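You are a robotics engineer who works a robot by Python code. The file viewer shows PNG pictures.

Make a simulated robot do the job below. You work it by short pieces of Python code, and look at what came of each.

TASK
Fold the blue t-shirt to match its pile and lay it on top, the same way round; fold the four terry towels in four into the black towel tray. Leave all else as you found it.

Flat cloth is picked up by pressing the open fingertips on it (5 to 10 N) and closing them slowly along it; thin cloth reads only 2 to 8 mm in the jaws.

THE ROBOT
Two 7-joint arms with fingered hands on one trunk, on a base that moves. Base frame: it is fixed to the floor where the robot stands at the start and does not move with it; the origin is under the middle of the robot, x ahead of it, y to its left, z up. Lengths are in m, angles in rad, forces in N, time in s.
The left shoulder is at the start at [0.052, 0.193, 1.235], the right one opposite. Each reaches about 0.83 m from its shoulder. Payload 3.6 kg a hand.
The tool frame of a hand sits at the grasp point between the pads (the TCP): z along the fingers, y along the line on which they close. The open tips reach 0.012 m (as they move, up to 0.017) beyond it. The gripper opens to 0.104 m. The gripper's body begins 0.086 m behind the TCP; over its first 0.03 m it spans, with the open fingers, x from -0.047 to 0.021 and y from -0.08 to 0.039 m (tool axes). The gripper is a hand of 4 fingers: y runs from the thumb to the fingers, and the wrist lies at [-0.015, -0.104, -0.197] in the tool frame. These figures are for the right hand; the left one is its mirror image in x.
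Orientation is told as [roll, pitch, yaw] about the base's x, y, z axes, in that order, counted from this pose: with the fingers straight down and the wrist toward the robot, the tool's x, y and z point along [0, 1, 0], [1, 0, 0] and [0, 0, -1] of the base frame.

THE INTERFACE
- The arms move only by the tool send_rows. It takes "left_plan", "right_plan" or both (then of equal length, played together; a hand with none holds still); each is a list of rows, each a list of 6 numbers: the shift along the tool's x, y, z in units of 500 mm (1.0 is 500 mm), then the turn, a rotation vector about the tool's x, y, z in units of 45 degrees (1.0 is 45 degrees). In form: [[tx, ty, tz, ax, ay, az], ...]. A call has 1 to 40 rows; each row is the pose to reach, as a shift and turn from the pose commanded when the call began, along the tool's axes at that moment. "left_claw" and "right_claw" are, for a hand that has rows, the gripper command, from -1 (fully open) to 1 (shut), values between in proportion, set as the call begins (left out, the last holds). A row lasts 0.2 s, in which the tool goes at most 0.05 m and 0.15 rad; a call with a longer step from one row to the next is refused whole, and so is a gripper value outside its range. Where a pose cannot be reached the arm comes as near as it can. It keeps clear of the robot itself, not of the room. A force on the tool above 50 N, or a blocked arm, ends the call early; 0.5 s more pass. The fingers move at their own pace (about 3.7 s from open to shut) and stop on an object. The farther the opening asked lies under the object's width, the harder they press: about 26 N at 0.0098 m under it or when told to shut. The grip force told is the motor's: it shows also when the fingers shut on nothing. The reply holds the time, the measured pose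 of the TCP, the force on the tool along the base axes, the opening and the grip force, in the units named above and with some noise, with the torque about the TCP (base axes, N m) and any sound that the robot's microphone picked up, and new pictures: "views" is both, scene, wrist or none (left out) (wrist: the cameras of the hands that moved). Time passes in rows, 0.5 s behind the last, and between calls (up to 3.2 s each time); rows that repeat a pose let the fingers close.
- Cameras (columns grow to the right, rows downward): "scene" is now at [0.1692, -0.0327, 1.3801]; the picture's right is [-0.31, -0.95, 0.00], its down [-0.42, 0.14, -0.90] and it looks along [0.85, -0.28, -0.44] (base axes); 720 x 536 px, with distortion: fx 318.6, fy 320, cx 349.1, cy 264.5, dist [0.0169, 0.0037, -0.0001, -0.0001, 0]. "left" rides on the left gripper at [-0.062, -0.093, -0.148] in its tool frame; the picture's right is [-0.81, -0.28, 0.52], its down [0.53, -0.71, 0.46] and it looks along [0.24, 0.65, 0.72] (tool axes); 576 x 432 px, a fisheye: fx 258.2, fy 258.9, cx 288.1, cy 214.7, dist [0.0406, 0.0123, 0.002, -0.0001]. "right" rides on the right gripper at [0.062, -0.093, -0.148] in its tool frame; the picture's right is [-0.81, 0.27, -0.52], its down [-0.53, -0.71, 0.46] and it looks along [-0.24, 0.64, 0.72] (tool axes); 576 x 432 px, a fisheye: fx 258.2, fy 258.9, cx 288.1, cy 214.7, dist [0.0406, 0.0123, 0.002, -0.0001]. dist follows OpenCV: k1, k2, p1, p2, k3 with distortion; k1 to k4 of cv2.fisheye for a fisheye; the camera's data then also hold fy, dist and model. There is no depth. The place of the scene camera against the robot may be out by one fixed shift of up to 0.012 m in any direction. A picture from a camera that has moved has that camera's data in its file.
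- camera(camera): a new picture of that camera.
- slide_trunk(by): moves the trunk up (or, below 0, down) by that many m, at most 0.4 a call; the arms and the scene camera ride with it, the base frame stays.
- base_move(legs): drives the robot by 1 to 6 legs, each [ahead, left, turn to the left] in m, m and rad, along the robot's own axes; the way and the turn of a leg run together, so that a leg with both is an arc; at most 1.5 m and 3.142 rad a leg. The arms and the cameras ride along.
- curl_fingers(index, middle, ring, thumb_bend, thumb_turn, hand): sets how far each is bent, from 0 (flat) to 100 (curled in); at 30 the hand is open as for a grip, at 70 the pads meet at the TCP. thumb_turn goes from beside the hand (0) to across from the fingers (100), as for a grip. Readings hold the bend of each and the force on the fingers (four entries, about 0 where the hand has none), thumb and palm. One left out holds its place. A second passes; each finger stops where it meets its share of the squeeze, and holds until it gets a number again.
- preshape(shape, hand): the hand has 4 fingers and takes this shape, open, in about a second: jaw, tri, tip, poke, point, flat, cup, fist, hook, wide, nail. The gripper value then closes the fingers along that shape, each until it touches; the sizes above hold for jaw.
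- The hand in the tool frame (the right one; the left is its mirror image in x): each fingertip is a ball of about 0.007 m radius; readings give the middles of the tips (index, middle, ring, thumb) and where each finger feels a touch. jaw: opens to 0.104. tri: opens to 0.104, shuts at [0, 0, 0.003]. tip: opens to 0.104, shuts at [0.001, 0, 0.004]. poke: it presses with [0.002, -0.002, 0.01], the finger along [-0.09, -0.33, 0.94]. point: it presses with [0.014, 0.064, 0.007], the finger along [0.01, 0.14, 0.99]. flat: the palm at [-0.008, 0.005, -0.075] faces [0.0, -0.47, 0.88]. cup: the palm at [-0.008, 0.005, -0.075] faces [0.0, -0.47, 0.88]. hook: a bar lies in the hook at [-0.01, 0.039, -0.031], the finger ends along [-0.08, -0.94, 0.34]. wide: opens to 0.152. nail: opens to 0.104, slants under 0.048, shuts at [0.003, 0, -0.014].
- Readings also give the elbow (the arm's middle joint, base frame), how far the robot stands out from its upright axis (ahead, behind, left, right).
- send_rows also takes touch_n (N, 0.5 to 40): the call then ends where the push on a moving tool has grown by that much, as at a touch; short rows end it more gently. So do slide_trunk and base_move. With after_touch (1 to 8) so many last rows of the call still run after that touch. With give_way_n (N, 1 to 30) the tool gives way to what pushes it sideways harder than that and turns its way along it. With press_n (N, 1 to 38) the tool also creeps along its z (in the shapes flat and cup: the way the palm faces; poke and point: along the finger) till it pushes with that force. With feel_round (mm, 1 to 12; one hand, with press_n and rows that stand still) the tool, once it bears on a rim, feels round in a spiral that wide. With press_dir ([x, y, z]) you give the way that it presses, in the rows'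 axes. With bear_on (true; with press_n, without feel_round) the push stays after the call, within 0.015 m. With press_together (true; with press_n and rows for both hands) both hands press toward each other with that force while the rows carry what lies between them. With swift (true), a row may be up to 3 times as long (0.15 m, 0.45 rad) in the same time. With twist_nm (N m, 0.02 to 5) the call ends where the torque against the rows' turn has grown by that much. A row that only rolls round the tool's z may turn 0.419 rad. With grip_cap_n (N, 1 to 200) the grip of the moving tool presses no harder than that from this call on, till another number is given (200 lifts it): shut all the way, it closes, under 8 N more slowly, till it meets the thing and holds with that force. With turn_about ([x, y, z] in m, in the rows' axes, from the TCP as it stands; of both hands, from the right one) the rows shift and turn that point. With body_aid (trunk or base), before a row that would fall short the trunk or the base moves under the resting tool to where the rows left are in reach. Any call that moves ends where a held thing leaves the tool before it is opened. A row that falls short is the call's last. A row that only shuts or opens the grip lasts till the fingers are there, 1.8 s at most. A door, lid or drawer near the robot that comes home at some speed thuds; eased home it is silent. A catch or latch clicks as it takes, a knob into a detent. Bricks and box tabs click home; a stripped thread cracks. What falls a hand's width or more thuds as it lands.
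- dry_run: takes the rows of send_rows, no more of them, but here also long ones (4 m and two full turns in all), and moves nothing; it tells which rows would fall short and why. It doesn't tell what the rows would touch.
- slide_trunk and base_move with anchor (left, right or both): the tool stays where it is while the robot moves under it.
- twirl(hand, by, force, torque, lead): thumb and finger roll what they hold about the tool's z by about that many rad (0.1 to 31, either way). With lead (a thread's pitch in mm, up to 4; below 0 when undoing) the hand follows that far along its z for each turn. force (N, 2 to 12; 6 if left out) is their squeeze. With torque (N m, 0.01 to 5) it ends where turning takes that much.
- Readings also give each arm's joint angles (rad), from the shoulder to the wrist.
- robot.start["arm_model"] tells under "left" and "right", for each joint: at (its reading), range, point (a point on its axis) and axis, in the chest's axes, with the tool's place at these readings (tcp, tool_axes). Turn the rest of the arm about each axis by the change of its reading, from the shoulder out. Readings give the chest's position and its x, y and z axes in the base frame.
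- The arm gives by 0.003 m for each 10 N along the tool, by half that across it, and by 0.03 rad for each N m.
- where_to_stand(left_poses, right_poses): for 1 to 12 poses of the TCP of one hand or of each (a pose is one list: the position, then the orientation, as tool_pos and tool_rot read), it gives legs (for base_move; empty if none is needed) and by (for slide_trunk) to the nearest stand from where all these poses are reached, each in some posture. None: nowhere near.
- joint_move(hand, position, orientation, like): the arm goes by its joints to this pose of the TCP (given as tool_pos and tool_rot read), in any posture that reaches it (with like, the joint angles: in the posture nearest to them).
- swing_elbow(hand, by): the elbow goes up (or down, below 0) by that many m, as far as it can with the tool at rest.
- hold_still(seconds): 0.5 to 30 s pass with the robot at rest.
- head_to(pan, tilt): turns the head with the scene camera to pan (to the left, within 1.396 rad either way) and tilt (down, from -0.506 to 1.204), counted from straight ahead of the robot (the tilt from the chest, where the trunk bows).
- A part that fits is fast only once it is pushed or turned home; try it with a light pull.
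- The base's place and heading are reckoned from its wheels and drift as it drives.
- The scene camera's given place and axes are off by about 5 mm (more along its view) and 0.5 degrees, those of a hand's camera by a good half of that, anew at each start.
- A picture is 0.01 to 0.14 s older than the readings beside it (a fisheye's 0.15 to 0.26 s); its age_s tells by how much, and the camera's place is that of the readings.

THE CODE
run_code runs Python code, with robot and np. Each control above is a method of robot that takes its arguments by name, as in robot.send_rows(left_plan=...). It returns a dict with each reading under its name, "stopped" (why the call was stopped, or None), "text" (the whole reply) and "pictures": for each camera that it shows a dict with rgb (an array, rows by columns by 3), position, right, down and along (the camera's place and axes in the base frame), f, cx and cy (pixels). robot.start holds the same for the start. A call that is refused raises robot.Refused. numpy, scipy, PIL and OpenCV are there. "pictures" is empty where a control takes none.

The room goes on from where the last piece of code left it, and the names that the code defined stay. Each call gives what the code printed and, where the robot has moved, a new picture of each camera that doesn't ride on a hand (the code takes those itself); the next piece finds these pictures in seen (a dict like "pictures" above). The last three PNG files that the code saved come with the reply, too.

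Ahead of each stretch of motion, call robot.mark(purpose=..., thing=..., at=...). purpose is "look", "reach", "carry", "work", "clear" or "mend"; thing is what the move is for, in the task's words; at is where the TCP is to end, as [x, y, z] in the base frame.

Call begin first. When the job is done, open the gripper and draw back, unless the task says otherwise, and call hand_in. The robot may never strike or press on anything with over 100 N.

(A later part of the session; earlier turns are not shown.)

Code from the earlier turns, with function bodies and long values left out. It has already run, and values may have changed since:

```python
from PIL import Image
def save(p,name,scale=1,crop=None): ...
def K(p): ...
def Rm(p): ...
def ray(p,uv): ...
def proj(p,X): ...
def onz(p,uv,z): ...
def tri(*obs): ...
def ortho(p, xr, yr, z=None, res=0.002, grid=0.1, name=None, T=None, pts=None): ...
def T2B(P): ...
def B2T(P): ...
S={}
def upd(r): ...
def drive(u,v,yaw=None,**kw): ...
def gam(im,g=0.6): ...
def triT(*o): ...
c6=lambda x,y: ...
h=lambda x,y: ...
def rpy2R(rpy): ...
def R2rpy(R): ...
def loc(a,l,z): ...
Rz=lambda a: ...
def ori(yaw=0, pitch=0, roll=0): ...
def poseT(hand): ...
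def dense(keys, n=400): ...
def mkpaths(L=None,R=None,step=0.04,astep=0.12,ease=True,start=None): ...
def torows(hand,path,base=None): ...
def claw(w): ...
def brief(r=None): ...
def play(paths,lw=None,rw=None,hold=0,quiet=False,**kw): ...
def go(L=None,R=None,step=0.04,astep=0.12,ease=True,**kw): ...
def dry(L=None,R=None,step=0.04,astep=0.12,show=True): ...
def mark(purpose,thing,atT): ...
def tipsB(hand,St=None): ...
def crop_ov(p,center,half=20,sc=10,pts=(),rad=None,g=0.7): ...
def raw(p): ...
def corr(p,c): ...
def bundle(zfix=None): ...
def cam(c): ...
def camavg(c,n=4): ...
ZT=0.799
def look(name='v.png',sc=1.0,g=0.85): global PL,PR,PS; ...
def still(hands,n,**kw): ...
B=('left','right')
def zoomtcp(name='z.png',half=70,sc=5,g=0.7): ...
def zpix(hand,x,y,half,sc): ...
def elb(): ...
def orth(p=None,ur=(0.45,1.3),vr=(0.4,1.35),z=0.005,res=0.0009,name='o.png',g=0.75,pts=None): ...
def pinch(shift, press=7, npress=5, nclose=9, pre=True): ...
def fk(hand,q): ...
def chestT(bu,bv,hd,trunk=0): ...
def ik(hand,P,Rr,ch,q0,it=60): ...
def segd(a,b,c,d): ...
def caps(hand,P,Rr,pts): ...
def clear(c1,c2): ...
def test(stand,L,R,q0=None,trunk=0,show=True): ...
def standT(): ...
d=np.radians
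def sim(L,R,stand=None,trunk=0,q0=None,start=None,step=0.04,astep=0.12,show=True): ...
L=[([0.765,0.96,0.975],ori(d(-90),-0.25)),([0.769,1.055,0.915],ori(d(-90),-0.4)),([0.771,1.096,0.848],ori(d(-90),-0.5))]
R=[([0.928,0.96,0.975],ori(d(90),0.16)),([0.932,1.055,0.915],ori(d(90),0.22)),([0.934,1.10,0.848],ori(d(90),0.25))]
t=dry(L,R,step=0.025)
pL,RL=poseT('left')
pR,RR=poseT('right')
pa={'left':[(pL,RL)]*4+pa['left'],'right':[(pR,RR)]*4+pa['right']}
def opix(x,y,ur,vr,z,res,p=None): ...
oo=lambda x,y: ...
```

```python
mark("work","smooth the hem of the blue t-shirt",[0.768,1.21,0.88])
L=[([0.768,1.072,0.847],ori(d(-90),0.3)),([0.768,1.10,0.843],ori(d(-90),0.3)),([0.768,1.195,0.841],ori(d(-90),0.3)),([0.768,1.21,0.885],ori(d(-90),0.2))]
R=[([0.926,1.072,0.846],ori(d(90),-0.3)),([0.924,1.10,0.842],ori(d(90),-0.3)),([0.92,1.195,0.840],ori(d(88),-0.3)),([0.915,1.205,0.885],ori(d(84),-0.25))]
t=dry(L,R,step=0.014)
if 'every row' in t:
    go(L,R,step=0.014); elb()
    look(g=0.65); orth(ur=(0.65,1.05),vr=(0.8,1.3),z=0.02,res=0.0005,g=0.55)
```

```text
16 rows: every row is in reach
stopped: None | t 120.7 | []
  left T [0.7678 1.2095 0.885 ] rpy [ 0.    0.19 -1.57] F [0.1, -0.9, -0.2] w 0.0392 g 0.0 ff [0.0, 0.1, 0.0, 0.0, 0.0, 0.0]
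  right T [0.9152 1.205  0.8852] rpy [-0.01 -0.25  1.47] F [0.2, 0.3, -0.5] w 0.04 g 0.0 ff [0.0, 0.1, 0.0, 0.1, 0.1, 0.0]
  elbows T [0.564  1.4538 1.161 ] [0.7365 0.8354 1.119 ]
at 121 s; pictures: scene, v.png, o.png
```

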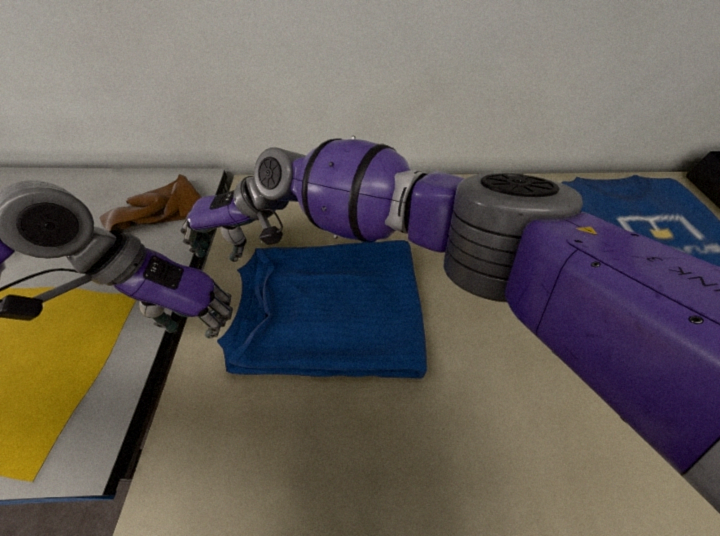

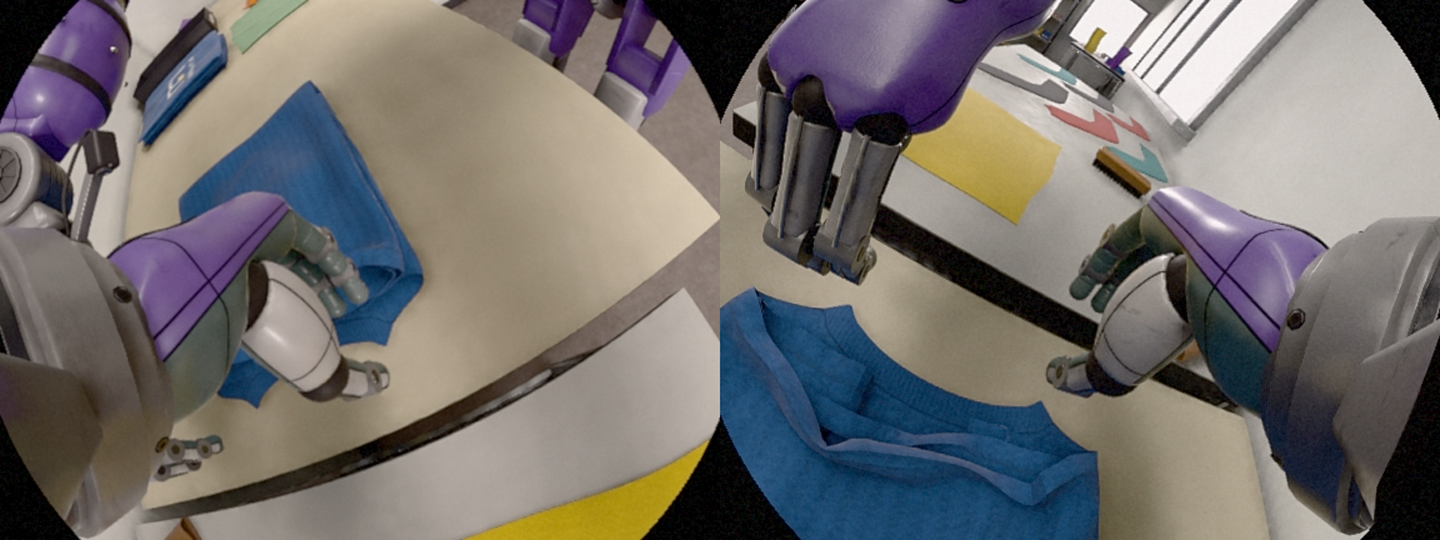

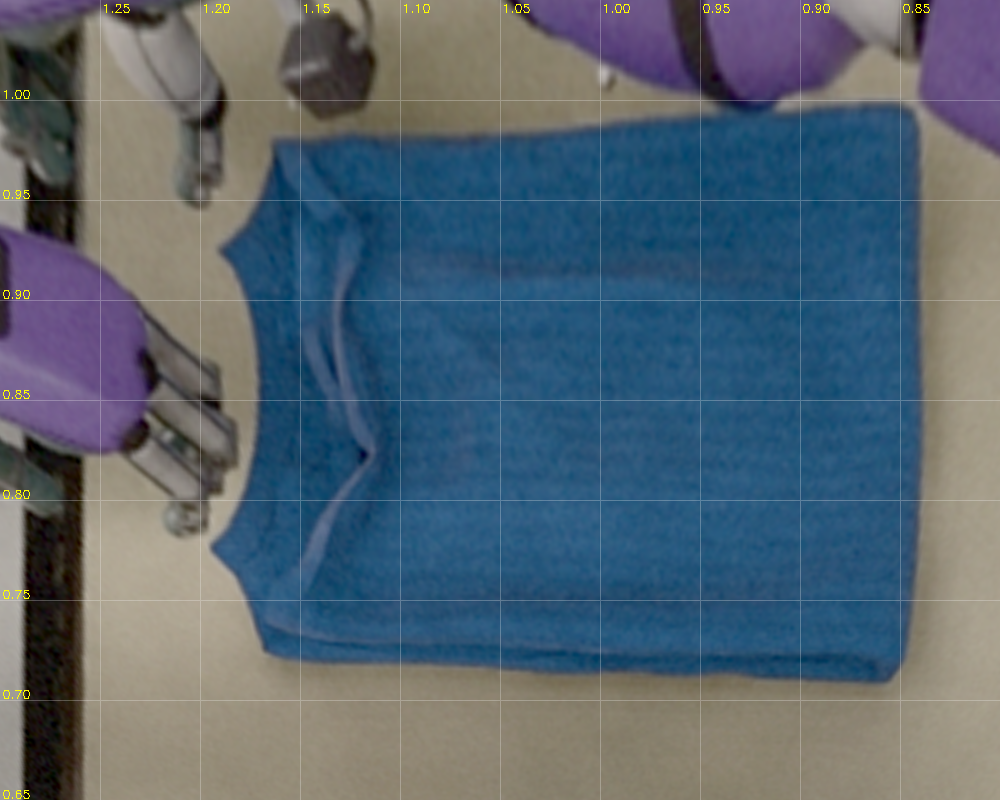

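```python
qn={'left':[0.9,0.7,-0.8,1.3,1.2,-1.1,-0.8],'right':[0.8,0.1,-0.7,1.6,0,-1.5,0.8]}
print(standT())
for st,tr_ in [((0.404,0.974,d(-0.7)),0),((0.37,1.0,d(-15)),0),((0.33,1.03,d(-25)),0),((0.30,1.07,d(-30)),0),((0.28,1.1,d(-35)),-0.05),((0.24,1.25,d(-40)),-0.08),((0.24,1.35,d(-50)),-0.08)]:
    print('leg dist %.3f'%np.hypot(st[0]-0.5,st[1]-1.21))
    for yr in (-35,-55,-75):
        test(st,([0.945,1.135,0.82],ori(d(-92))),([0.765,1.135,0.82],ori(d(yr))),qn,tr_)
```

```text
(np.float64(0.4044248547537549), np.float64(0.9741340702682584), -0.01200000000000001)
leg dist 0.255
[ 0.4   0.97 -0.01] err 0.000 0.000 clear -0.016 qL [ 1.2  0.5 -0.8  1.   1.5 -1.4 -1.4] qR [ 0.7 -0.4 -1.1  1.4 -0.5 -1.9  1.6] elb z 1.06 0.97
[ 0.4   0.97 -0.01] err 0.000 0.008 clear -0.042 qL [ 1.2  0.5 -0.8  1.   1.5 -1.4 -1.4] qR [ 1.2 -0.4 -1.6  1.2  0.5 -2.   2.4] elb z 1.06 1.07
[ 0.4   0.97 -0.01] err 0.000 0.038 clear -0.047 qL [ 1.2  0.5 -0.8  1.   1.5 -1.4 -1.4] qR [ 1.4 -0.4 -1.8  1.1  0.9 -2.   2.9] elb z 1.06 1.05
leg dist 0.247
[ 0.37  1.   -0.26] err 0.000 0.030 clear 0.019 qL [ 1.1  0.8 -0.7  1.1  1.6 -1.3 -1.4] qR [ 1.2 -0.4 -1.7  1.2  0.3 -1.8  2. ] elb z 1.06 1.01
[ 0.37  1.   -0.26] err 0.000 0.056 clear 0.007 qL [ 1.1  0.8 -0.7  1.1  1.6 -1.3 -1.4] qR [ 1.2 -0.4 -1.7  1.2  0.5 -1.9  2.3] elb z 1.06 1.02
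[ 0.37  1.   -0.26] err 0.000 0.087 clear 0.000 qL [ 1.1  0.8 -0.7  1.1  1.6 -1.3 -1.4] qR [ 1.1 -0.4 -1.5  1.1  0.3 -2.   2.5] elb z 1.06 1.05
leg dist 0.248
[ 0.33  1.03 -0.44] err 0.000 0.082 clear 0.029 qL [ 1.   0.9 -0.6  1.   1.6 -1.2 -1.4] qR [ 1.  -0.4 -1.4  1.2 -0.1 -1.8  1.6] elb z 1.07 1.03
[ 0.33  1.03 -0.44] err 0.000 0.118 clear 0.013 qL [ 1.   0.9 -0.6  1.   1.6 -1.2 -1.4] qR [ 1.  -0.4 -1.4  1.2 -0.  -2.   1.9] elb z 1.07 1.04
[ 0.33  1.03 -0.44] err 0.000 0.131 clear 0.005 qL [ 1.   0.9 -0.6  1.   1.6 -1.2 -1.4] qR [ 1.1 -0.4 -1.5  1.1  0.2 -2.   2.4] elb z 1.07 1.05
leg dist 0.244
[ 0.3   1.07 -0.52] err 0.000 0.089 clear 0.031 qL [ 1.1  0.8 -0.6  0.9  1.6 -1.2 -1.4] qR [ 1.2 -0.4 -1.7  1.1  0.3 -1.7  1.8] elb z 1.08 1.02
[ 0.3   1.07 -0.52] err 0.000 0.133 clear 0.015 qL [ 1.1  0.8 -0.6  0.9  1.6 -1.2 -1.4] qR [ 1.1 -0.4 -1.5  1.1  0.  -1.9  1.9] elb z 1.08 1.05
[ 0.3   1.07 -0.52] err 0.000 0.104 clear 0.006 qL [ 1.1  0.8 -0.6  0.9  1.6 -1.2 -1.4] qR [ 1.2 -0.4 -1.6  1.2  0.4 -1.9  2.3] elb z 1.08 1.02
leg dist 0.246
[ 0.28  1.1  -0.61] err 0.000 0.106 clear 0.027 qL [ 1.1  1.  -0.5  1.1  1.7 -1.3 -1.2] qR [ 1.2 -0.4 -1.5  1.2  0.1 -1.8  1.6] elb z 1.05 1.03
[ 0.28  1.1  -0.61] err 0.000 0.113 clear 0.009 qL [ 1.1  1.  -0.5  1.1  1.7 -1.3 -1.2] qR [ 1.2 -0.4 -1.4  1.3  0.1 -1.9  1.8] elb z 1.05 1.02
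[ 0.28  1.1  -0.61] err 0.000 0.143 clear 0.001 qL [ 1.1  1.  -0.5  1.1  1.7 -1.3 -1.2] qR [ 1.4 -0.4 -1.6  1.1  0.6 -1.9  2.4] elb z 1.05 1.00
leg dist 0.263
[ 0.24  1.25 -0.7 ] err 0.000 0.000 clear 0.035 qL [ 1.4  0.7 -0.6  0.8  1.5 -1.3 -1.1] qR [ 1.4 -0.4 -1.3  1.2  0.1 -1.6  1.2] elb z 1.03 0.98
[ 0.24  1.25 -0.7 ] err 0.000 0.049 clear 0.013 qL [ 1.4  0.7 -0.6  0.8  1.5 -1.3 -1.1] qR [ 1.7 -0.4 -1.7  1.1  0.6 -1.6  1.8] elb z 1.03 1.02
[ 0.24  1.25 -0.7 ] err 0.000 0.077 clear 0.004 qL [ 1.4  0.7 -0.6  0.8  1.5 -1.3 -1.1] qR [ 1.7 -0.4 -1.6  1.   0.7 -1.8  2.1] elb z 1.03 1.02
leg dist 0.295
[ 0.24  1.35 -0.87] err 0.000 0.000 clear 0.056 qL [ 1.4  0.8 -0.5  0.8  1.4 -1.2 -1. ] qR [ 1.5 -0.4 -1.3  1.   0.3 -1.4  1.1] elb z 1.03 1.00
[ 0.24  1.35 -0.87] err 0.000 0.043 clear 0.031 qL [ 1.4  0.8 -0.5  0.8  1.4 -1.2 -1. ] qR [ 1.5 -0.4 -1.4  1.   0.3 -1.5  1.5] elb z 1.03 1.05
[ 0.24  1.35 -0.87] err 0.000 0.103 clear 0.016 qL [ 1.4  0.8 -0.5  0.8  1.4 -1.2 -1. ] qR [ 1.7 -0.4 -1.7  1.   0.8 -1.7  2. ] elb z 1.03 1.03
at 121 s; pictures: none, as the robot has not moved
```

```python
L=[([0.775,1.18,0.895],ori(d(-90),0.25)),([0.82,1.115,0.875],ori(d(-90),0.3)),([0.835,1.112,0.844],ori(d(-90),0.3)),([0.838,1.14,0.841],ori(d(-90),0.3)),([0.842,1.20,0.840],ori(d(-90),0.3)),([0.87,1.20,0.885],ori(d(-98),0.15))]
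R=[([0.93,1.05,0.91],ori(d(75),-0.15)),([0.89,0.93,0.92],ori(d(55),-0.1)),([0.83,0.89,0.92],ori(d(35),-0.05)),([0.79,0.89,0.915],ori(d(20),0)),([0.76,0.91,0.91],ori(d(5),0)),([0.745,0.95,0.90],ori(d(-8),0))]
sim(L,R)
t=dry(L,R,step=0.03)
if 'every row' in t:
    mark("work","smooth the hem of the blue t-shirt",[0.87,1.2,0.885])
    go(L,R,step=0.03); elb()
    look(g=0.65); orth(ur=(0.65,1.05),vr=(0.8,1.3),z=0.015,res=0.0005,g=0.55)
```

```text
sim: max err [0.0003 0.0001] min clear 0.070 min elbow z [1.1048 1.0922] q end [ 1.4  1.  -1.2  1.6  1.7 -1.3 -1.2] [ 1.5  0.4 -1.7  2.4  0.4 -1.9  1.9]
21 rows: every row is in reach
stopped: None | t 125.5 | []
  left T [0.8705 1.2    0.8852] rpy [-0.    0.15 -1.71] F [0.2, -0.7, 0.2] w 0.0392 g 0.0 ff [0.0, 0.0, 0.0, 0.1, 0.1, 0.1]
  right T [0.7447 0.9508 0.9009] rpy [ 0.    0.   -0.14] F [-0.1, 0.1, -0.2] w 0.04 g 0.0 ff [0.1, 0.0, 0.0, 0.1, 0.0, 0.0]
  elbows T [0.6405 1.4012 1.135 ] [0.6998 0.667  1.087 ]
at 126 s; pictures: scene, v.png, o.png
```

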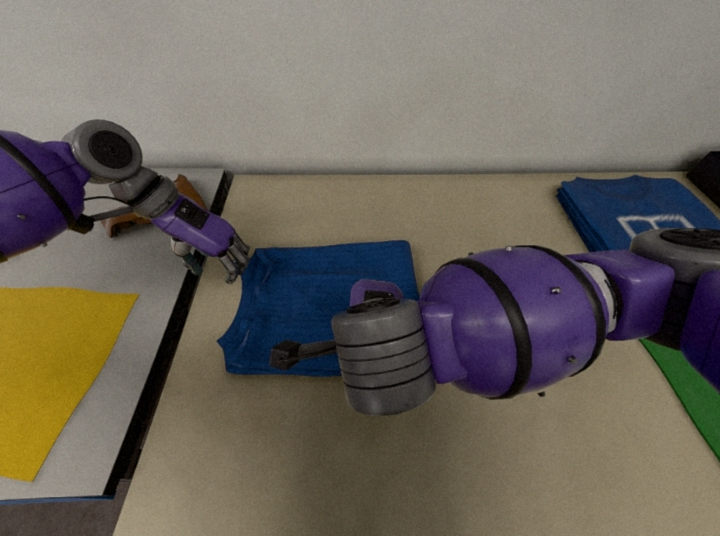

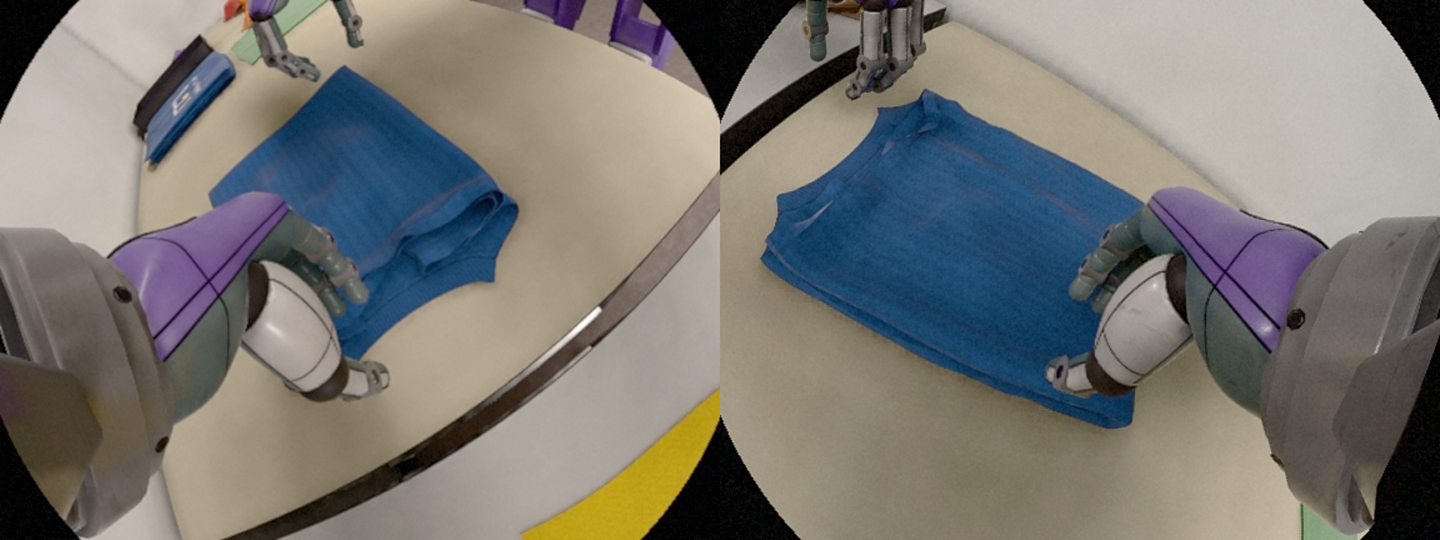

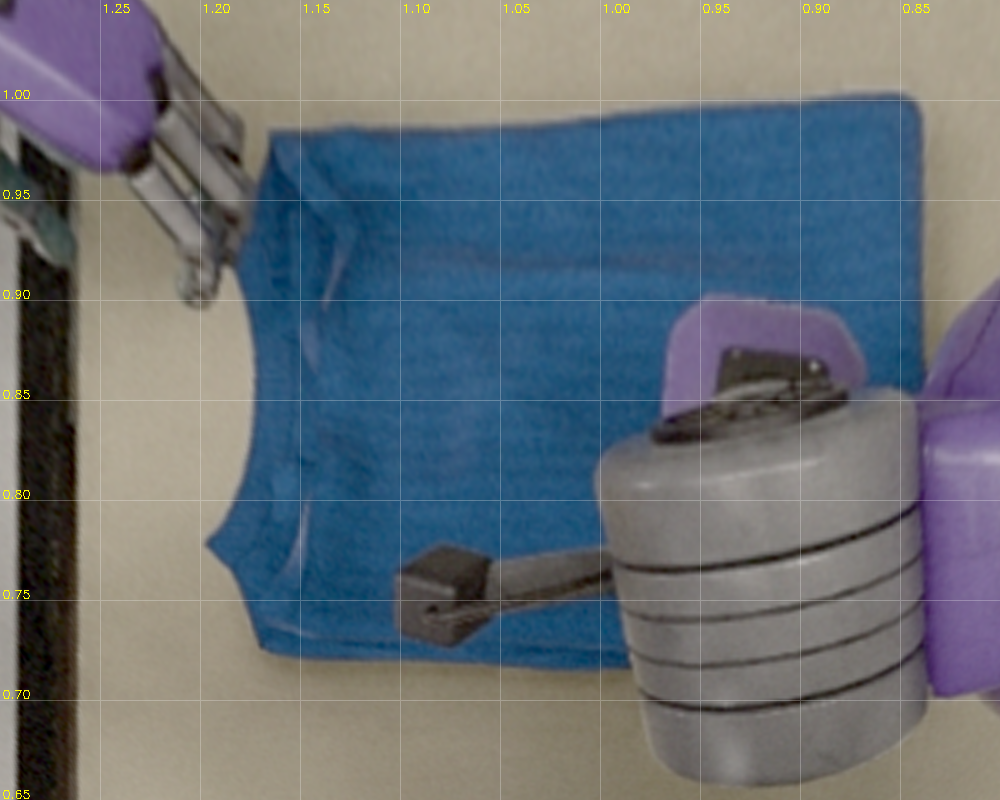

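```python
def ydir(yaw): return np.array([np.cos(yaw),np.sin(yaw),0])
def prel(hand,thumb,yaw,w,z):
    return np.r_[np.array(thumb)+ydir(yaw)[:2]*(w/2+0.0075),z]
for yl,yr in ((-115,-35),(-110,-30),(-110,-20),(-105,-25)):
    gl=prel('left',(0.968,1.173),d(yl),0.04,0.825); gr=prel('right',(0.731,1.165),d(yr),0.04,0.825)
    L=[(gl+[-0.01,0.01,0.04],ori(d(yl),0)),(gl,ori(d(yl),-0.03))]
    R=[(gr+[0,-0.02,0.045],ori(d(yr),0)),(gr,ori(d(yr),-0.03))]
    print(yl,yr,gl,gr); sim(L,R); dry(L,R)
```

```text
-115 -35 [0.9564 1.1481 0.825 ] [0.7535 1.1492 0.825 ]
sim: max err [0.0003 0.    ] min clear -0.019 min elbow z [1.1129 1.0763] q end [ 1.5  0.3 -1.2  0.4  1.8 -1.5 -2. ] [ 1.4 -0.4 -1.9  1.3  0.6 -1.9  2.4]
8 rows: left hand would fall short: row 8 (row 8: the arm is stretched; short by 0.005 m and 0.0 rad; the last pose is in reach with the trunk moved by -0.1 m; with body_aid the robot looks for a place from which the rows are in reach)
-110 -30 [0.9586 1.1472 0.825 ] [0.7548 1.1513 0.825 ]
sim: max err [0.0002 0.    ] min clear -0.014 min elbow z [1.1084 1.077 ] q end [ 1.5  0.4 -1.2  0.6  1.9 -1.5 -1.9] [ 1.4 -0.4 -1.9  1.4  0.6 -1.9  2.3]
8 rows: every row is in reach
-110 -20 [0.9586 1.1472 0.825 ] [0.7568 1.1556 0.825 ]
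sim: max err [0.0002 0.0001] min clear -0.005 min elbow z [1.1084 1.0588] q end [ 1.5  0.4 -1.2  0.6  1.9 -1.5 -1.9] [ 1.3 -0.3 -1.8  1.4  0.4 -1.9  2.1]
8 rows: every row is in reach
-105 -25 [0.9609 1.1464 0.825 ] [0.7559 1.1534 0.825 ]
sim: max err [0.0001 0.0001] min clear -0.007 min elbow z [1.1046 1.069 ] q end [ 1.4  0.4 -1.2  0.6  1.9 -1.4 -1.8] [ 1.4 -0.3 -1.8  1.4  0.5 -1.9  2.2]
8 rows: every row is in reach
at 126 s; pictures: scene
```

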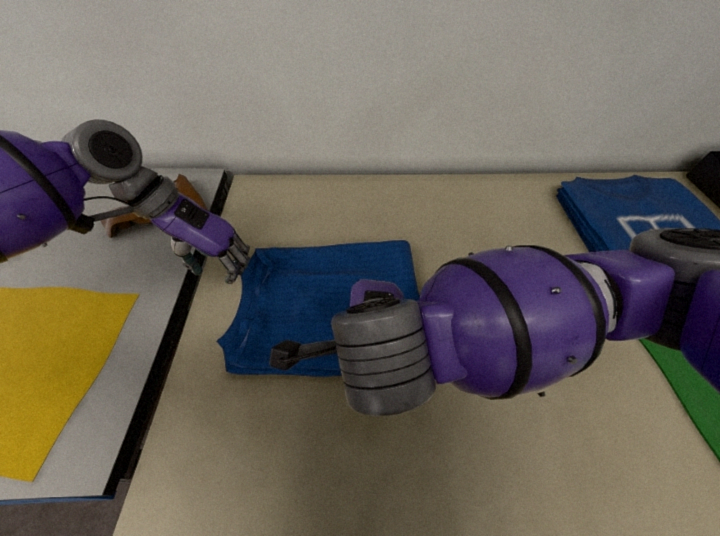

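```python
yl,yr=d(-108),d(-25)
gl=prel('left',(0.968,1.173),yl,0.04,0.825); gr=prel('right',(0.731,1.165),yr,0.04,0.825)
OL=ori(yl,-0.04); OR=ori(yr,-0.08,0.16)
L=[(gl+[-0.012,0.012,0.045],OL),(gl,OL)]
R=[(gr+[0,-0.04,0.04],OR),(gr,OR)]
q=sim(L,R); dry(L,R)
D=np.linalg.norm((gl-gr)[:2]); print(gl,gr,D)
def pair(c,rot,pitchL,pitchR,rollR=0):
    dv=Rz(rot)@((gl-gr)/2); c=np.array(c,float)
    return (c+dv,ori(yl+rot,pitchL)),(c-dv,ori(yr+rot,pitchR,rollR))
ks=[pair([0.857,1.115,0.86],0,-0.08,-0.12,0.18),pair([0.857,1.03,0.95],0,-0.15,-0.25,0.2),pair([0.857,0.93,1.05],d(3),-0.3,-0.4,0.15),pair([0.86,0.86,1.15],d(15),-0.5,-0.55,0.1),pair([0.88,0.86,1.19],d(50),-0.65,-0.65,0),pair([0.92,0.92,1.19],d(90),-0.7,-0.7,0)]
st={'left':(gl,OL),'right':(gr,OR)}
for k in ks:
    q=sim([k[0]],[k[1]],q0=q,start=st); st={'left':k[0],'right':k[1]}
dry(L+[k[0] for k in ks],R+[k[1] for k in ks]);
```

```text
sim: max err [0.0001 0.0003] min clear 0.021 min elbow z [1.1071 1.0496] q end [ 1.5  0.4 -1.2  0.6  1.9 -1.5 -1.9] [ 1.3 -0.2 -1.8  1.5  0.3 -1.9  2.3]
7 rows: every row is in reach
[0.9595 1.1468 0.825 ] [0.7559 1.1534 0.825 ] 0.20368333574545458
sim: max err [0.0002 0.0002] min clear 0.022 min elbow z [1.1084 1.0515] q end [ 1.5  0.4 -1.2  0.7  1.9 -1.5 -1.7] [ 1.3 -0.1 -1.8  1.8  0.3 -2.   2.3]
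sim: max err [0.0002 0.0003] min clear 0.029 min elbow z [1.116  1.0909] q end [ 1.6  0.4 -1.1  0.9  1.9 -1.5 -1.4] [ 1.9 -0.1 -2.   2.2  0.8 -2.   2.8]
sim: max err [0.0003 0.0279] min clear 0.050 min elbow z [1.1417 1.2411] q end [ 1.7  0.3 -1.1  1.   2.  -1.4 -1.2] [ 2.3  0.  -2.   2.5  1.1 -2.   2.9]
sim: max err [0.     0.1042] min clear 0.076 min elbow z [1.1692 1.3242] q end [ 1.7  0.3 -1.   1.2  2.  -1.2 -0.9] [ 2.3  0.6 -1.5  2.5  1.  -2.   1.9]
sim: max err [0.0001 0.1065] min clear 0.145 min elbow z [1.175  1.0102] q end [ 1.7  0.7 -1.1  1.9  1.3 -0.6  0.2] [ 1.   0.2  0.4  2.5  1.  -2.  -0. ]
sim: max err [0.0001 0.0211] min clear 0.143 min elbow z [1.1679 0.9997] q end [ 1.6  0.8 -1.   2.4  0.4 -1.3  1.1] [ 1.2  0.1  0.4  1.8  1.3 -1.9 -0.6]
30 rows: right hand would fall short: row 14, 15, 16, 17, 18, 19, 20, 21, 22, 23, 24, 25, 26, 27, 28, 29, 30 (row 14: joint 4, 6 at its end (1 is at the shoulder); short by 0.008 m and 0.0 rad; another posture of the arm reaches the last pose; with body_aid the robot looks for a place from which the rows are in reach)
at 126 s; pictures: scene
```

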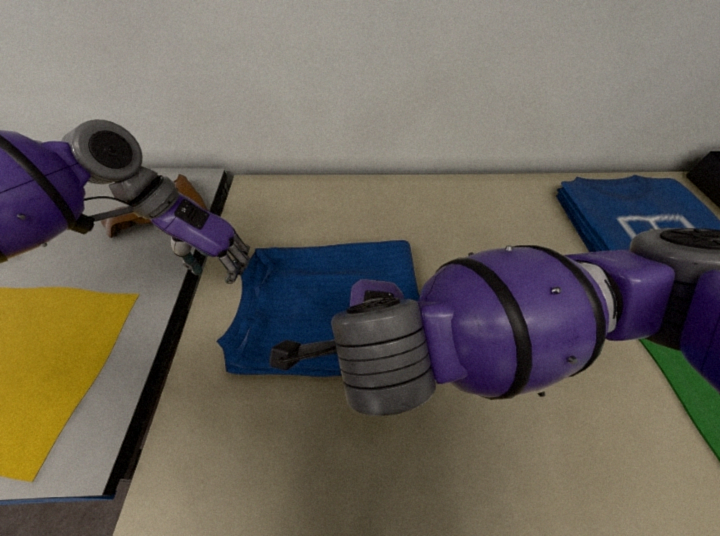

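```python
def pairL(lp,rot,pitchL,pitchR,rollR=0):
    lp=np.array(lp,float)
    return (lp,ori(yl+rot,pitchL)),(lp+Rz(rot)@(gr-gl),ori(yr+rot,pitchR,rollR))
ks=[pairL([0.96,1.11,0.86],0,-0.08,-0.12,0.18),pairL([0.968,1.05,0.95],d(8),-0.15,-0.3,0.2),pairL([0.985,1.02,1.05],d(30),-0.3,-0.5,0.18),pairL([1.0,1.03,1.14],d(60),-0.5,-0.7,0.1),pairL([1.0,1.07,1.19],d(90),-0.7,-0.8,0)]
q=sim(L,R); st={'left':(gl,OL),'right':(gr,OR)}
for k in ks:
    q=sim([k[0]],[k[1]],q0=q,start=st); st={'left':k[0],'right':k[1]}
dry(L+[k[0] for k in ks],R+[k[1] for k in ks]);
# lay-down at the pile
for tr_ in (-0.1,-0.15):
  q2=dict(q)
  for uu,zz,pl_,pr_ in ((0.92,1.15,-0.6,-0.7),(1.0,1.05,-0.45,-0.5),(1.1,0.95,-0.2,-0.3),(1.16,0.87,0,-0.15)):
    k=pairL([uu,0.43,zz],d(90),pl_,pr_)
    o=test((0.405,0.31,0),k[0],k[1],q2,tr_ if uu>0.95 else 0); q2={h_:o[h_][0] for h_ in B}
```

```text
sim: max err [0.0001 0.0003] min clear 0.021 min elbow z [1.1071 1.0496] q end [ 1.5  0.4 -1.2  0.6  1.9 -1.5 -1.9] [ 1.3 -0.2 -1.8  1.5  0.3 -1.9  2.3]
sim: max err [0.0003 0.0002] min clear 0.022 min elbow z [1.1085 1.0516] q end [ 1.5  0.4 -1.2  0.7  1.9 -1.5 -1.7] [ 1.4 -0.1 -1.8  1.8  0.3 -2.   2.3]
sim: max err [0.0002 0.    ] min clear 0.033 min elbow z [1.1161 1.0827] q end [ 1.6  0.5 -1.1  1.   1.9 -1.4 -1.3] [ 1.9 -0.  -2.1  2.3  0.6 -2.   2.7]
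sim: max err [0.   0.05] min clear 0.096 min elbow z [1.138  1.0894] q end [ 1.6  0.6 -1.1  1.4  1.9 -1.1 -0.8] [ 1.3  0.7 -1.3  2.5  0.1 -1.6  1.4]
sim: max err [0.0001 0.0487] min clear 0.146 min elbow z [1.1578 1.0806] q end [ 1.7  0.8 -1.1  1.8  1.4 -0.7  0.1] [ 1.5  1.3 -1.1  2.3  0.7 -0.4  0.9]
sim: max err [0.     0.0002] min clear 0.148 min elbow z [1.1718 1.1829] q end [ 1.6  0.9 -1.   2.1  0.5 -1.   1. ] [ 1.6  0.9 -1.   1.5  2.4 -0.7 -1. ]
25 rows: right hand would fall short: row 14, 15, 16, 17, 18, 19, 20, 21, 22, 23, 24, 25 (row 14: joint 4 at its end (1 is at the shoulder); short by 0.04 m and 0.105 rad; another posture of the arm reaches the last pose; with body_aid the robot looks for a place from which the rows are in reach)
[0.4  0.31 0.  ] err 0.000 0.000 clear 0.155 qL [ 1.5  1.  -1.   2.4  0.5 -1.1  1.1] qR [ 1.6  1.1 -1.2  1.9  2.2 -0.5 -0.8] elb z 1.17 1.20
[0.4  0.31 0.  ] err 0.000 0.000 clear 0.153 qL [ 1.7  0.9 -1.   2.1  0.8 -1.2  0.8] qR [ 1.9  0.9 -1.2  1.6  2.1 -0.8 -0.6] elb z 1.07 1.11
[0.4  0.31 0.  ] err 0.000 0.000 clear 0.151 qL [ 1.8  0.6 -1.1  1.4  0.9 -1.   0.5] qR [ 1.9  0.5 -1.3  0.9  2.1 -1.  -0.9] elb z 1.06 1.09
[0.4  0.31 0.  ] err 0.000 0.036 clear 0.149 qL [ 1.9  0.2 -1.1  0.6  1.1 -1.   0. ] qR [ 1.9  0.2 -1.3  0.4  2.  -1.1 -1.2] elb z 1.07 1.09
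[0.4  0.31 0.  ] err 0.000 0.000 clear 0.155 qL [ 1.5  1.  -1.   2.4  0.5 -1.1  1.1] qR [ 1.6  1.1 -1.2  1.9  2.2 -0.5 -0.8] elb z 1.17 1.20
[0.4  0.31 0.  ] err 0.000 0.000 clear 0.153 qL [ 1.9  0.9 -0.9  2.1  0.9 -1.3  0.8] qR [ 2.1  0.9 -1.2  1.6  2.1 -0.8 -0.5] elb z 1.04 1.08
[0.4  0.31 0.  ] err 0.000 0.000 clear 0.151 qL [ 1.9  0.6 -1.   1.5  0.9 -1.2  0.5] qR [ 2.1  0.5 -1.3  1.   2.  -1.  -0.8] elb z 1.03 1.07
[0.4  0.31 0.  ] err 0.000 0.019 clear 0.149 qL [ 2.   0.3 -1.1  0.8  1.1 -1.1  0.1] qR [ 2.   0.2 -1.3  0.4  2.  -1.1 -1.1] elb z 1.04 1.07
at 126 s; pictures: scene
```

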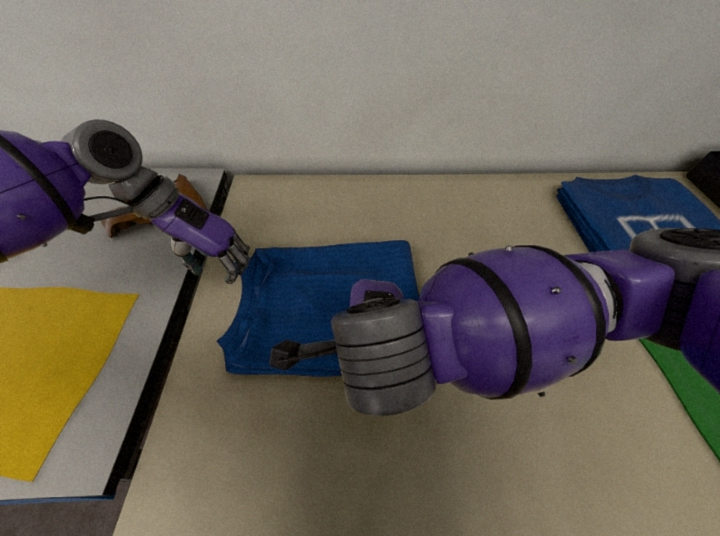

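```python
ks=[pairL([0.96,1.11,0.86],0,-0.08,-0.12,0.18),pairL([0.98,1.08,0.95],d(12),-0.15,-0.25,0.2),pairL([1.02,1.09,1.05],d(36),-0.3,-0.42,0.12),pairL([1.04,1.10,1.14],d(64),-0.5,-0.62,0.0),pairL([1.02,1.09,1.19],d(90),-0.65,-0.7,-0.15)]
q=sim(L,R,show=False); st={'left':(gl,OL),'right':(gr,OR)}
for k in ks:
    q=sim([k[0]],[k[1]],q0=q,start=st); st={'left':k[0],'right':k[1]}
dry(L+[k[0] for k in ks],R+[k[1] for k in ks]);
q2=dict(q)
for uu,zz,pl_,pr_ in ((0.92,1.15,-0.6,-0.7),(1.0,1.05,-0.45,-0.5),(1.1,0.95,-0.2,-0.3),(1.17,0.87,-0.05,-0.15)):
    k=pairL([uu,0.43,zz],d(90),pl_,pr_,-0.15)
    o=test((0.41,0.31,d(5)),k[0],k[1],q2,-0.15 if uu>0.95 else 0); q2={h_:o[h_][0] for h_ in B}
```

```text
sim: max err [0.0003 0.0002] min clear 0.022 min elbow z [1.1085 1.0516] q end [ 1.5  0.4 -1.2  0.7  1.9 -1.5 -1.7] [ 1.4 -0.1 -1.8  1.8  0.3 -2.   2.3]
sim: max err [0. 0.] min clear 0.034 min elbow z [1.1176 1.0779] q end [ 1.6  0.5 -1.1  1.   1.9 -1.4 -1.4] [ 1.7  0.1 -1.9  2.2  0.4 -2.   2.3]
sim: max err [0. 0.] min clear 0.097 min elbow z [1.1415 1.1706] q end [ 1.6  0.7 -1.   1.2  1.9 -1.1 -0.9] [ 2.1  0.6 -1.9  2.4  0.3 -1.4  1.9]
sim: max err [0.0001 0.    ] min clear 0.147 min elbow z [1.1644 1.2717] q end [ 1.7  0.9 -1.1  1.6  1.5 -0.7 -0.2] [ 2.3  0.9 -2.   2.1  0.4 -0.4  1.5]
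sim: max err [0.0002 0.    ] min clear 0.150 min elbow z [1.1899 1.3058] q end [ 1.7  0.9 -1.1  2.   0.6 -1.   0.9] [ 2.5  0.8 -2.2  1.6  0.4  0.4  1.3]
24 rows: every row is in reach
[0.41 0.31 0.09] err 0.000 0.000 clear 0.155 qL [ 1.6  0.9 -1.1  2.3  0.5 -1.1  1.1] qR [ 2.7  1.2 -2.4  2.1  0.3  0.1  1.2] elb z 1.17 1.30
[0.41 0.31 0.09] err 0.000 0.050 clear 0.153 qL [ 2.   0.7 -1.   2.   0.9 -1.2  0.8] qR [ 2.9  0.8 -2.5  1.7  0.3  0.4  1.4] elb z 1.05 1.22
[0.41 0.31 0.09] err 0.000 0.000 clear 0.150 qL [ 2.   0.5 -1.1  1.4  1.  -1.1  0.5] qR [ 2.7  0.6 -2.5  1.4  0.1  0.5  1.7] elb z 1.04 1.21
[0.41 0.31 0.09] err 0.000 0.000 clear 0.148 qL [ 2.   0.1 -1.2  0.6  1.1 -1.   0. ] qR [ 2.4  0.3 -2.5  0.7  0.1  0.8  1.7] elb z 1.04 1.13
at 126 s; pictures: scene
```

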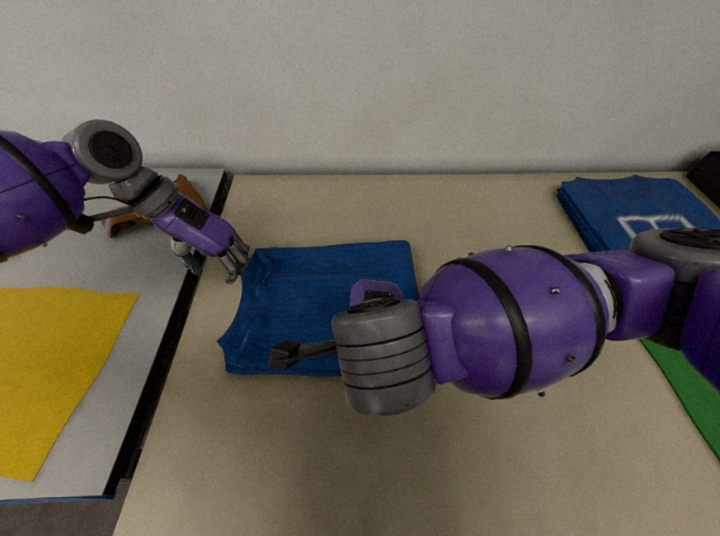

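```python
up=np.array([0,0,0.015])
L=[(gl+[-0.02,0.015,0.05],OL),(gl+up,OL)]
R=[(gr+[0,-0.05,0.05],OR),(gr+up,OR)]
mark("reach","shoulder corners of the folded blue t-shirt",list(gl))
go(L,R,step=0.03,lw=0.04,rw=0.04); elb()
look(g=0.65)
tp=np.r_[B2T(tipsB('left')),B2T(tipsB('right'))]
a=orth(PL,(0.68,1.03),(1.0,1.3),z=0.014,res=0.0005,name=None,g=0.6,pts=tp)
b=orth(PR,(0.68,1.03),(1.0,1.3),z=0.014,res=0.0005,name=None,g=0.6,pts=tp)
Image.fromarray(np.hstack([a,b])).save('o.png')
```

```text
stopped: None | t 127.8 | []
  left T [0.9583 1.1469 0.8395] rpy [-0.   -0.04 -1.88] F [0.0, 0.0, -0.1] w 0.0392 g 0.0 ff [0.0, 0.0, 0.1, 0.0, 0.0, 0.0]
  right T [0.7573 1.1531 0.8393] rpy [ 0.16 -0.08 -0.44] F [0.2, 0.2, -0.2] w 0.04 g 0.0 ff [0.1, 0.0, 0.0, 0.0, 0.1, 0.0]
  elbows T [0.7301 1.2577 1.115 ] [0.657  0.8742 1.018 ]
at 128 s; pictures: scene, v.png, o.png
```

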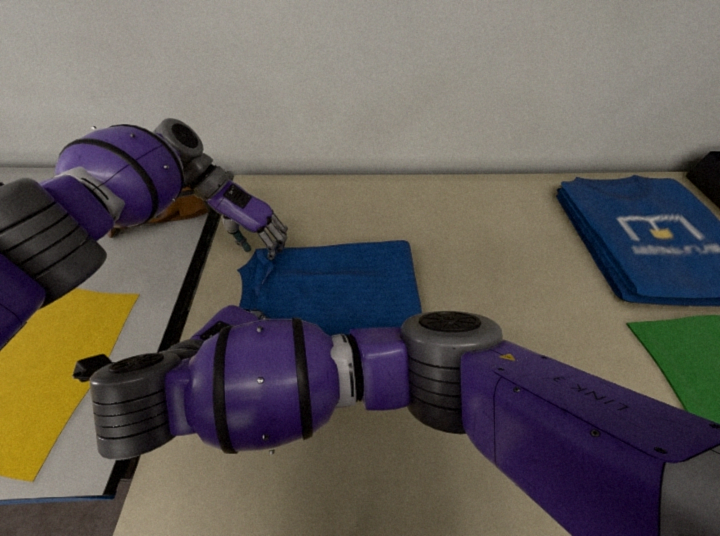

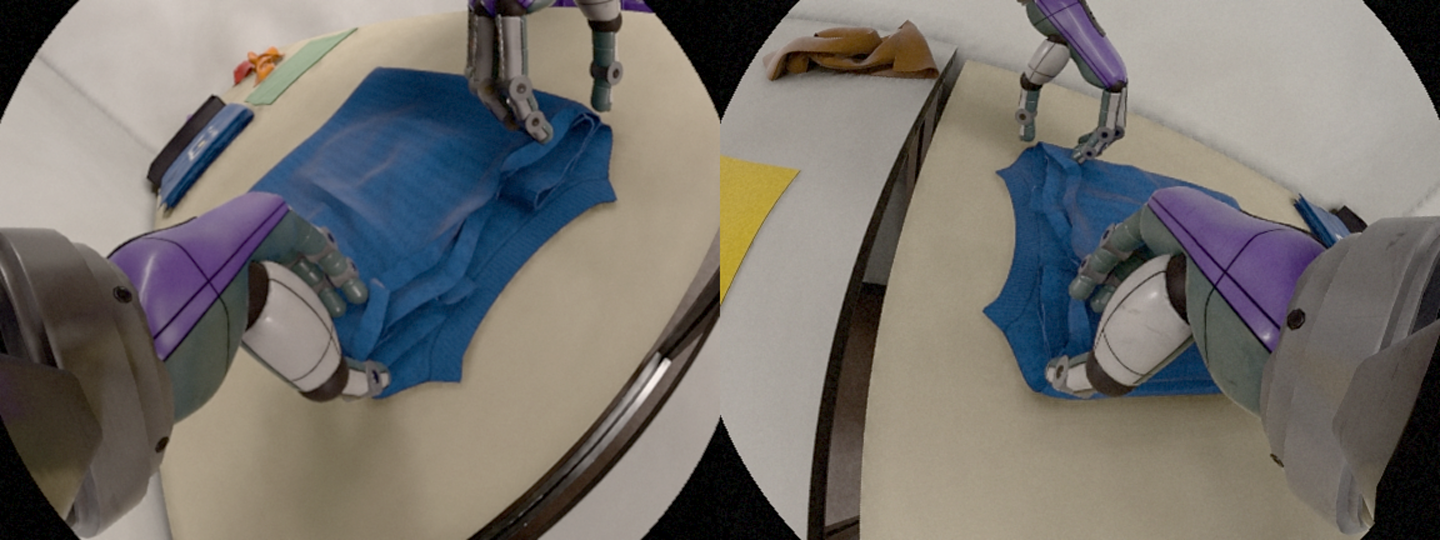

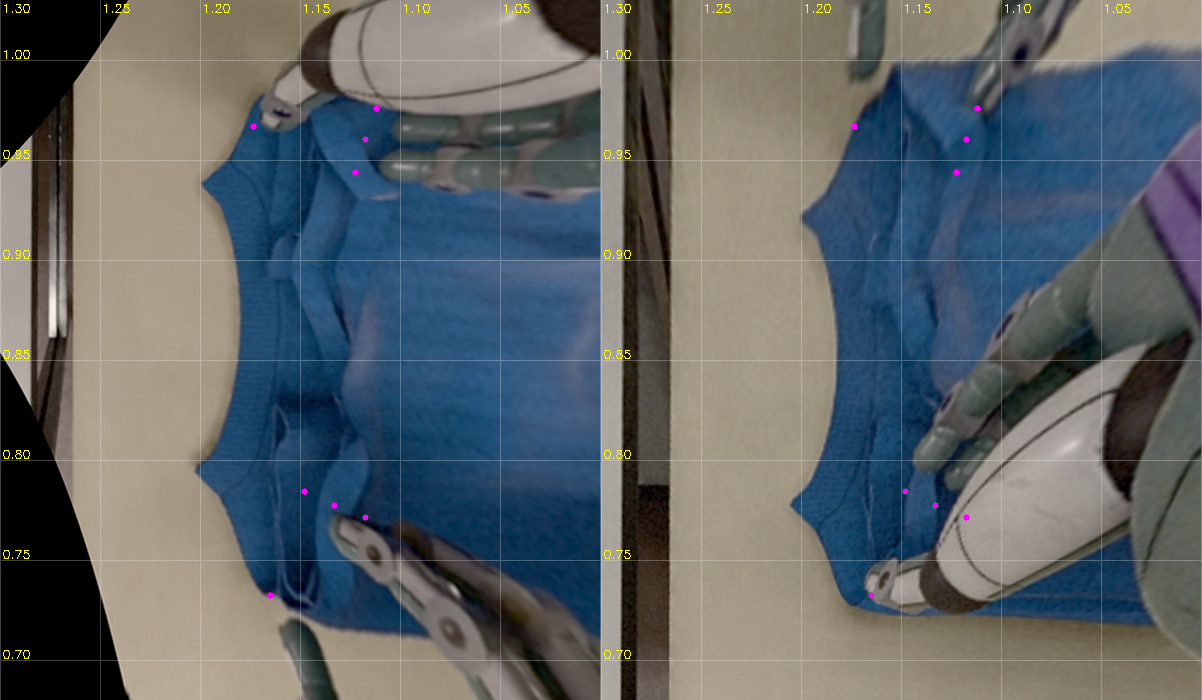

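```python
gl=gl+[-0.002,-0.004,0]; gr=gr+[0,-0.005,0]
go([(gl,OL)],[(gr,OR)],step=0.01,quiet=True)
pinch({'left':0.005*ydir(yl),'right':0.005*ydir(yr)},nclose=11,press=8,npress=6)
print(S['left_fingertips'],S['right_fingertips'])
pl_,pr_=poseT('left')[0],poseT('right')[0]
mark("carry","the folded blue t-shirt",[1.02,1.09,1.19])
go([(pl_+[0,-0.006,0.025],OL),(pl_+[0.002,-0.028,0.055],ori(yl,-0.08))],[(pr_+[0,-0.006,0.025],OR),(pr_+[0.002,-0.028,0.055],ori(yr,-0.12,0.18))],step=0.014)
look(g=0.65); zoomtcp(half=100,sc=3.5,g=0.55)
```

```text
stopped: None | t 130.6 | []
  left T [0.9575 1.1424 0.818 ] rpy [ 0.   -0.05 -1.88] F [0.1, 0.6, 6.6] w 0.0392 g 0.0 ff [0.0, 0.0, 0.0, 0.0, 0.1, 0.1]
  right T [0.7567 1.1487 0.8185] rpy [ 0.15 -0.08 -0.44] F [0.0, -1.1, 8.4] w 0.0403 g 0.0 ff [0.0, 0.0, 0.0, 0.1, 0.1, 0.0]
stopped: None | t 135.1 | []
  left T [0.9568 1.1382 0.8186] rpy [ 0.   -0.04 -1.88] F [-0.3, 1.4, 7.3] w 0.0022 g 25.6 ff [0.0, 0.0, 0.1, 0.0, 0.1, 0.0]
  right T [0.7612 1.1484 0.8174] rpy [ 0.16 -0.08 -0.44] F [-1.4, 0.2, 7.8] w 0.0032 g 26.3 ff [0.1, 0.0, 0.0, 0.1, 0.1, 0.0]
[[-0.0064, 0.0118, 0.0043], [0.0103, 0.0115, 0.003], [0.0273, 0.0056, 0.001], [-0.0014, -0.0045, 0.0028]] [[0.0043, -0.0119, -0.0018], [-0.0113, 0.0197, 0.0024], [-0.0285, 0.0148, -0.0012], [-0.0068, 0.0051, -0.0024]]
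stopped: None | t 136.8 | []
  left T [0.9582 1.1097 0.8693] rpy [ 0.   -0.07 -1.88] F [0.2, -0.3, -0.2] w 0.0022 g 26.5 ff [0.0, 0.0, 0.0, 0.0, 0.0, 0.1]
  right T [0.7638 1.1192 0.8687] rpy [ 0.18 -0.11 -0.43] F [0.6, 0.2, -0.5] w 0.0029 g 25.8 ff [0.0, 0.0, 0.1, 0.0, 0.1, 0.1]
at 137 s; pictures: scene, v.png, z.png
```

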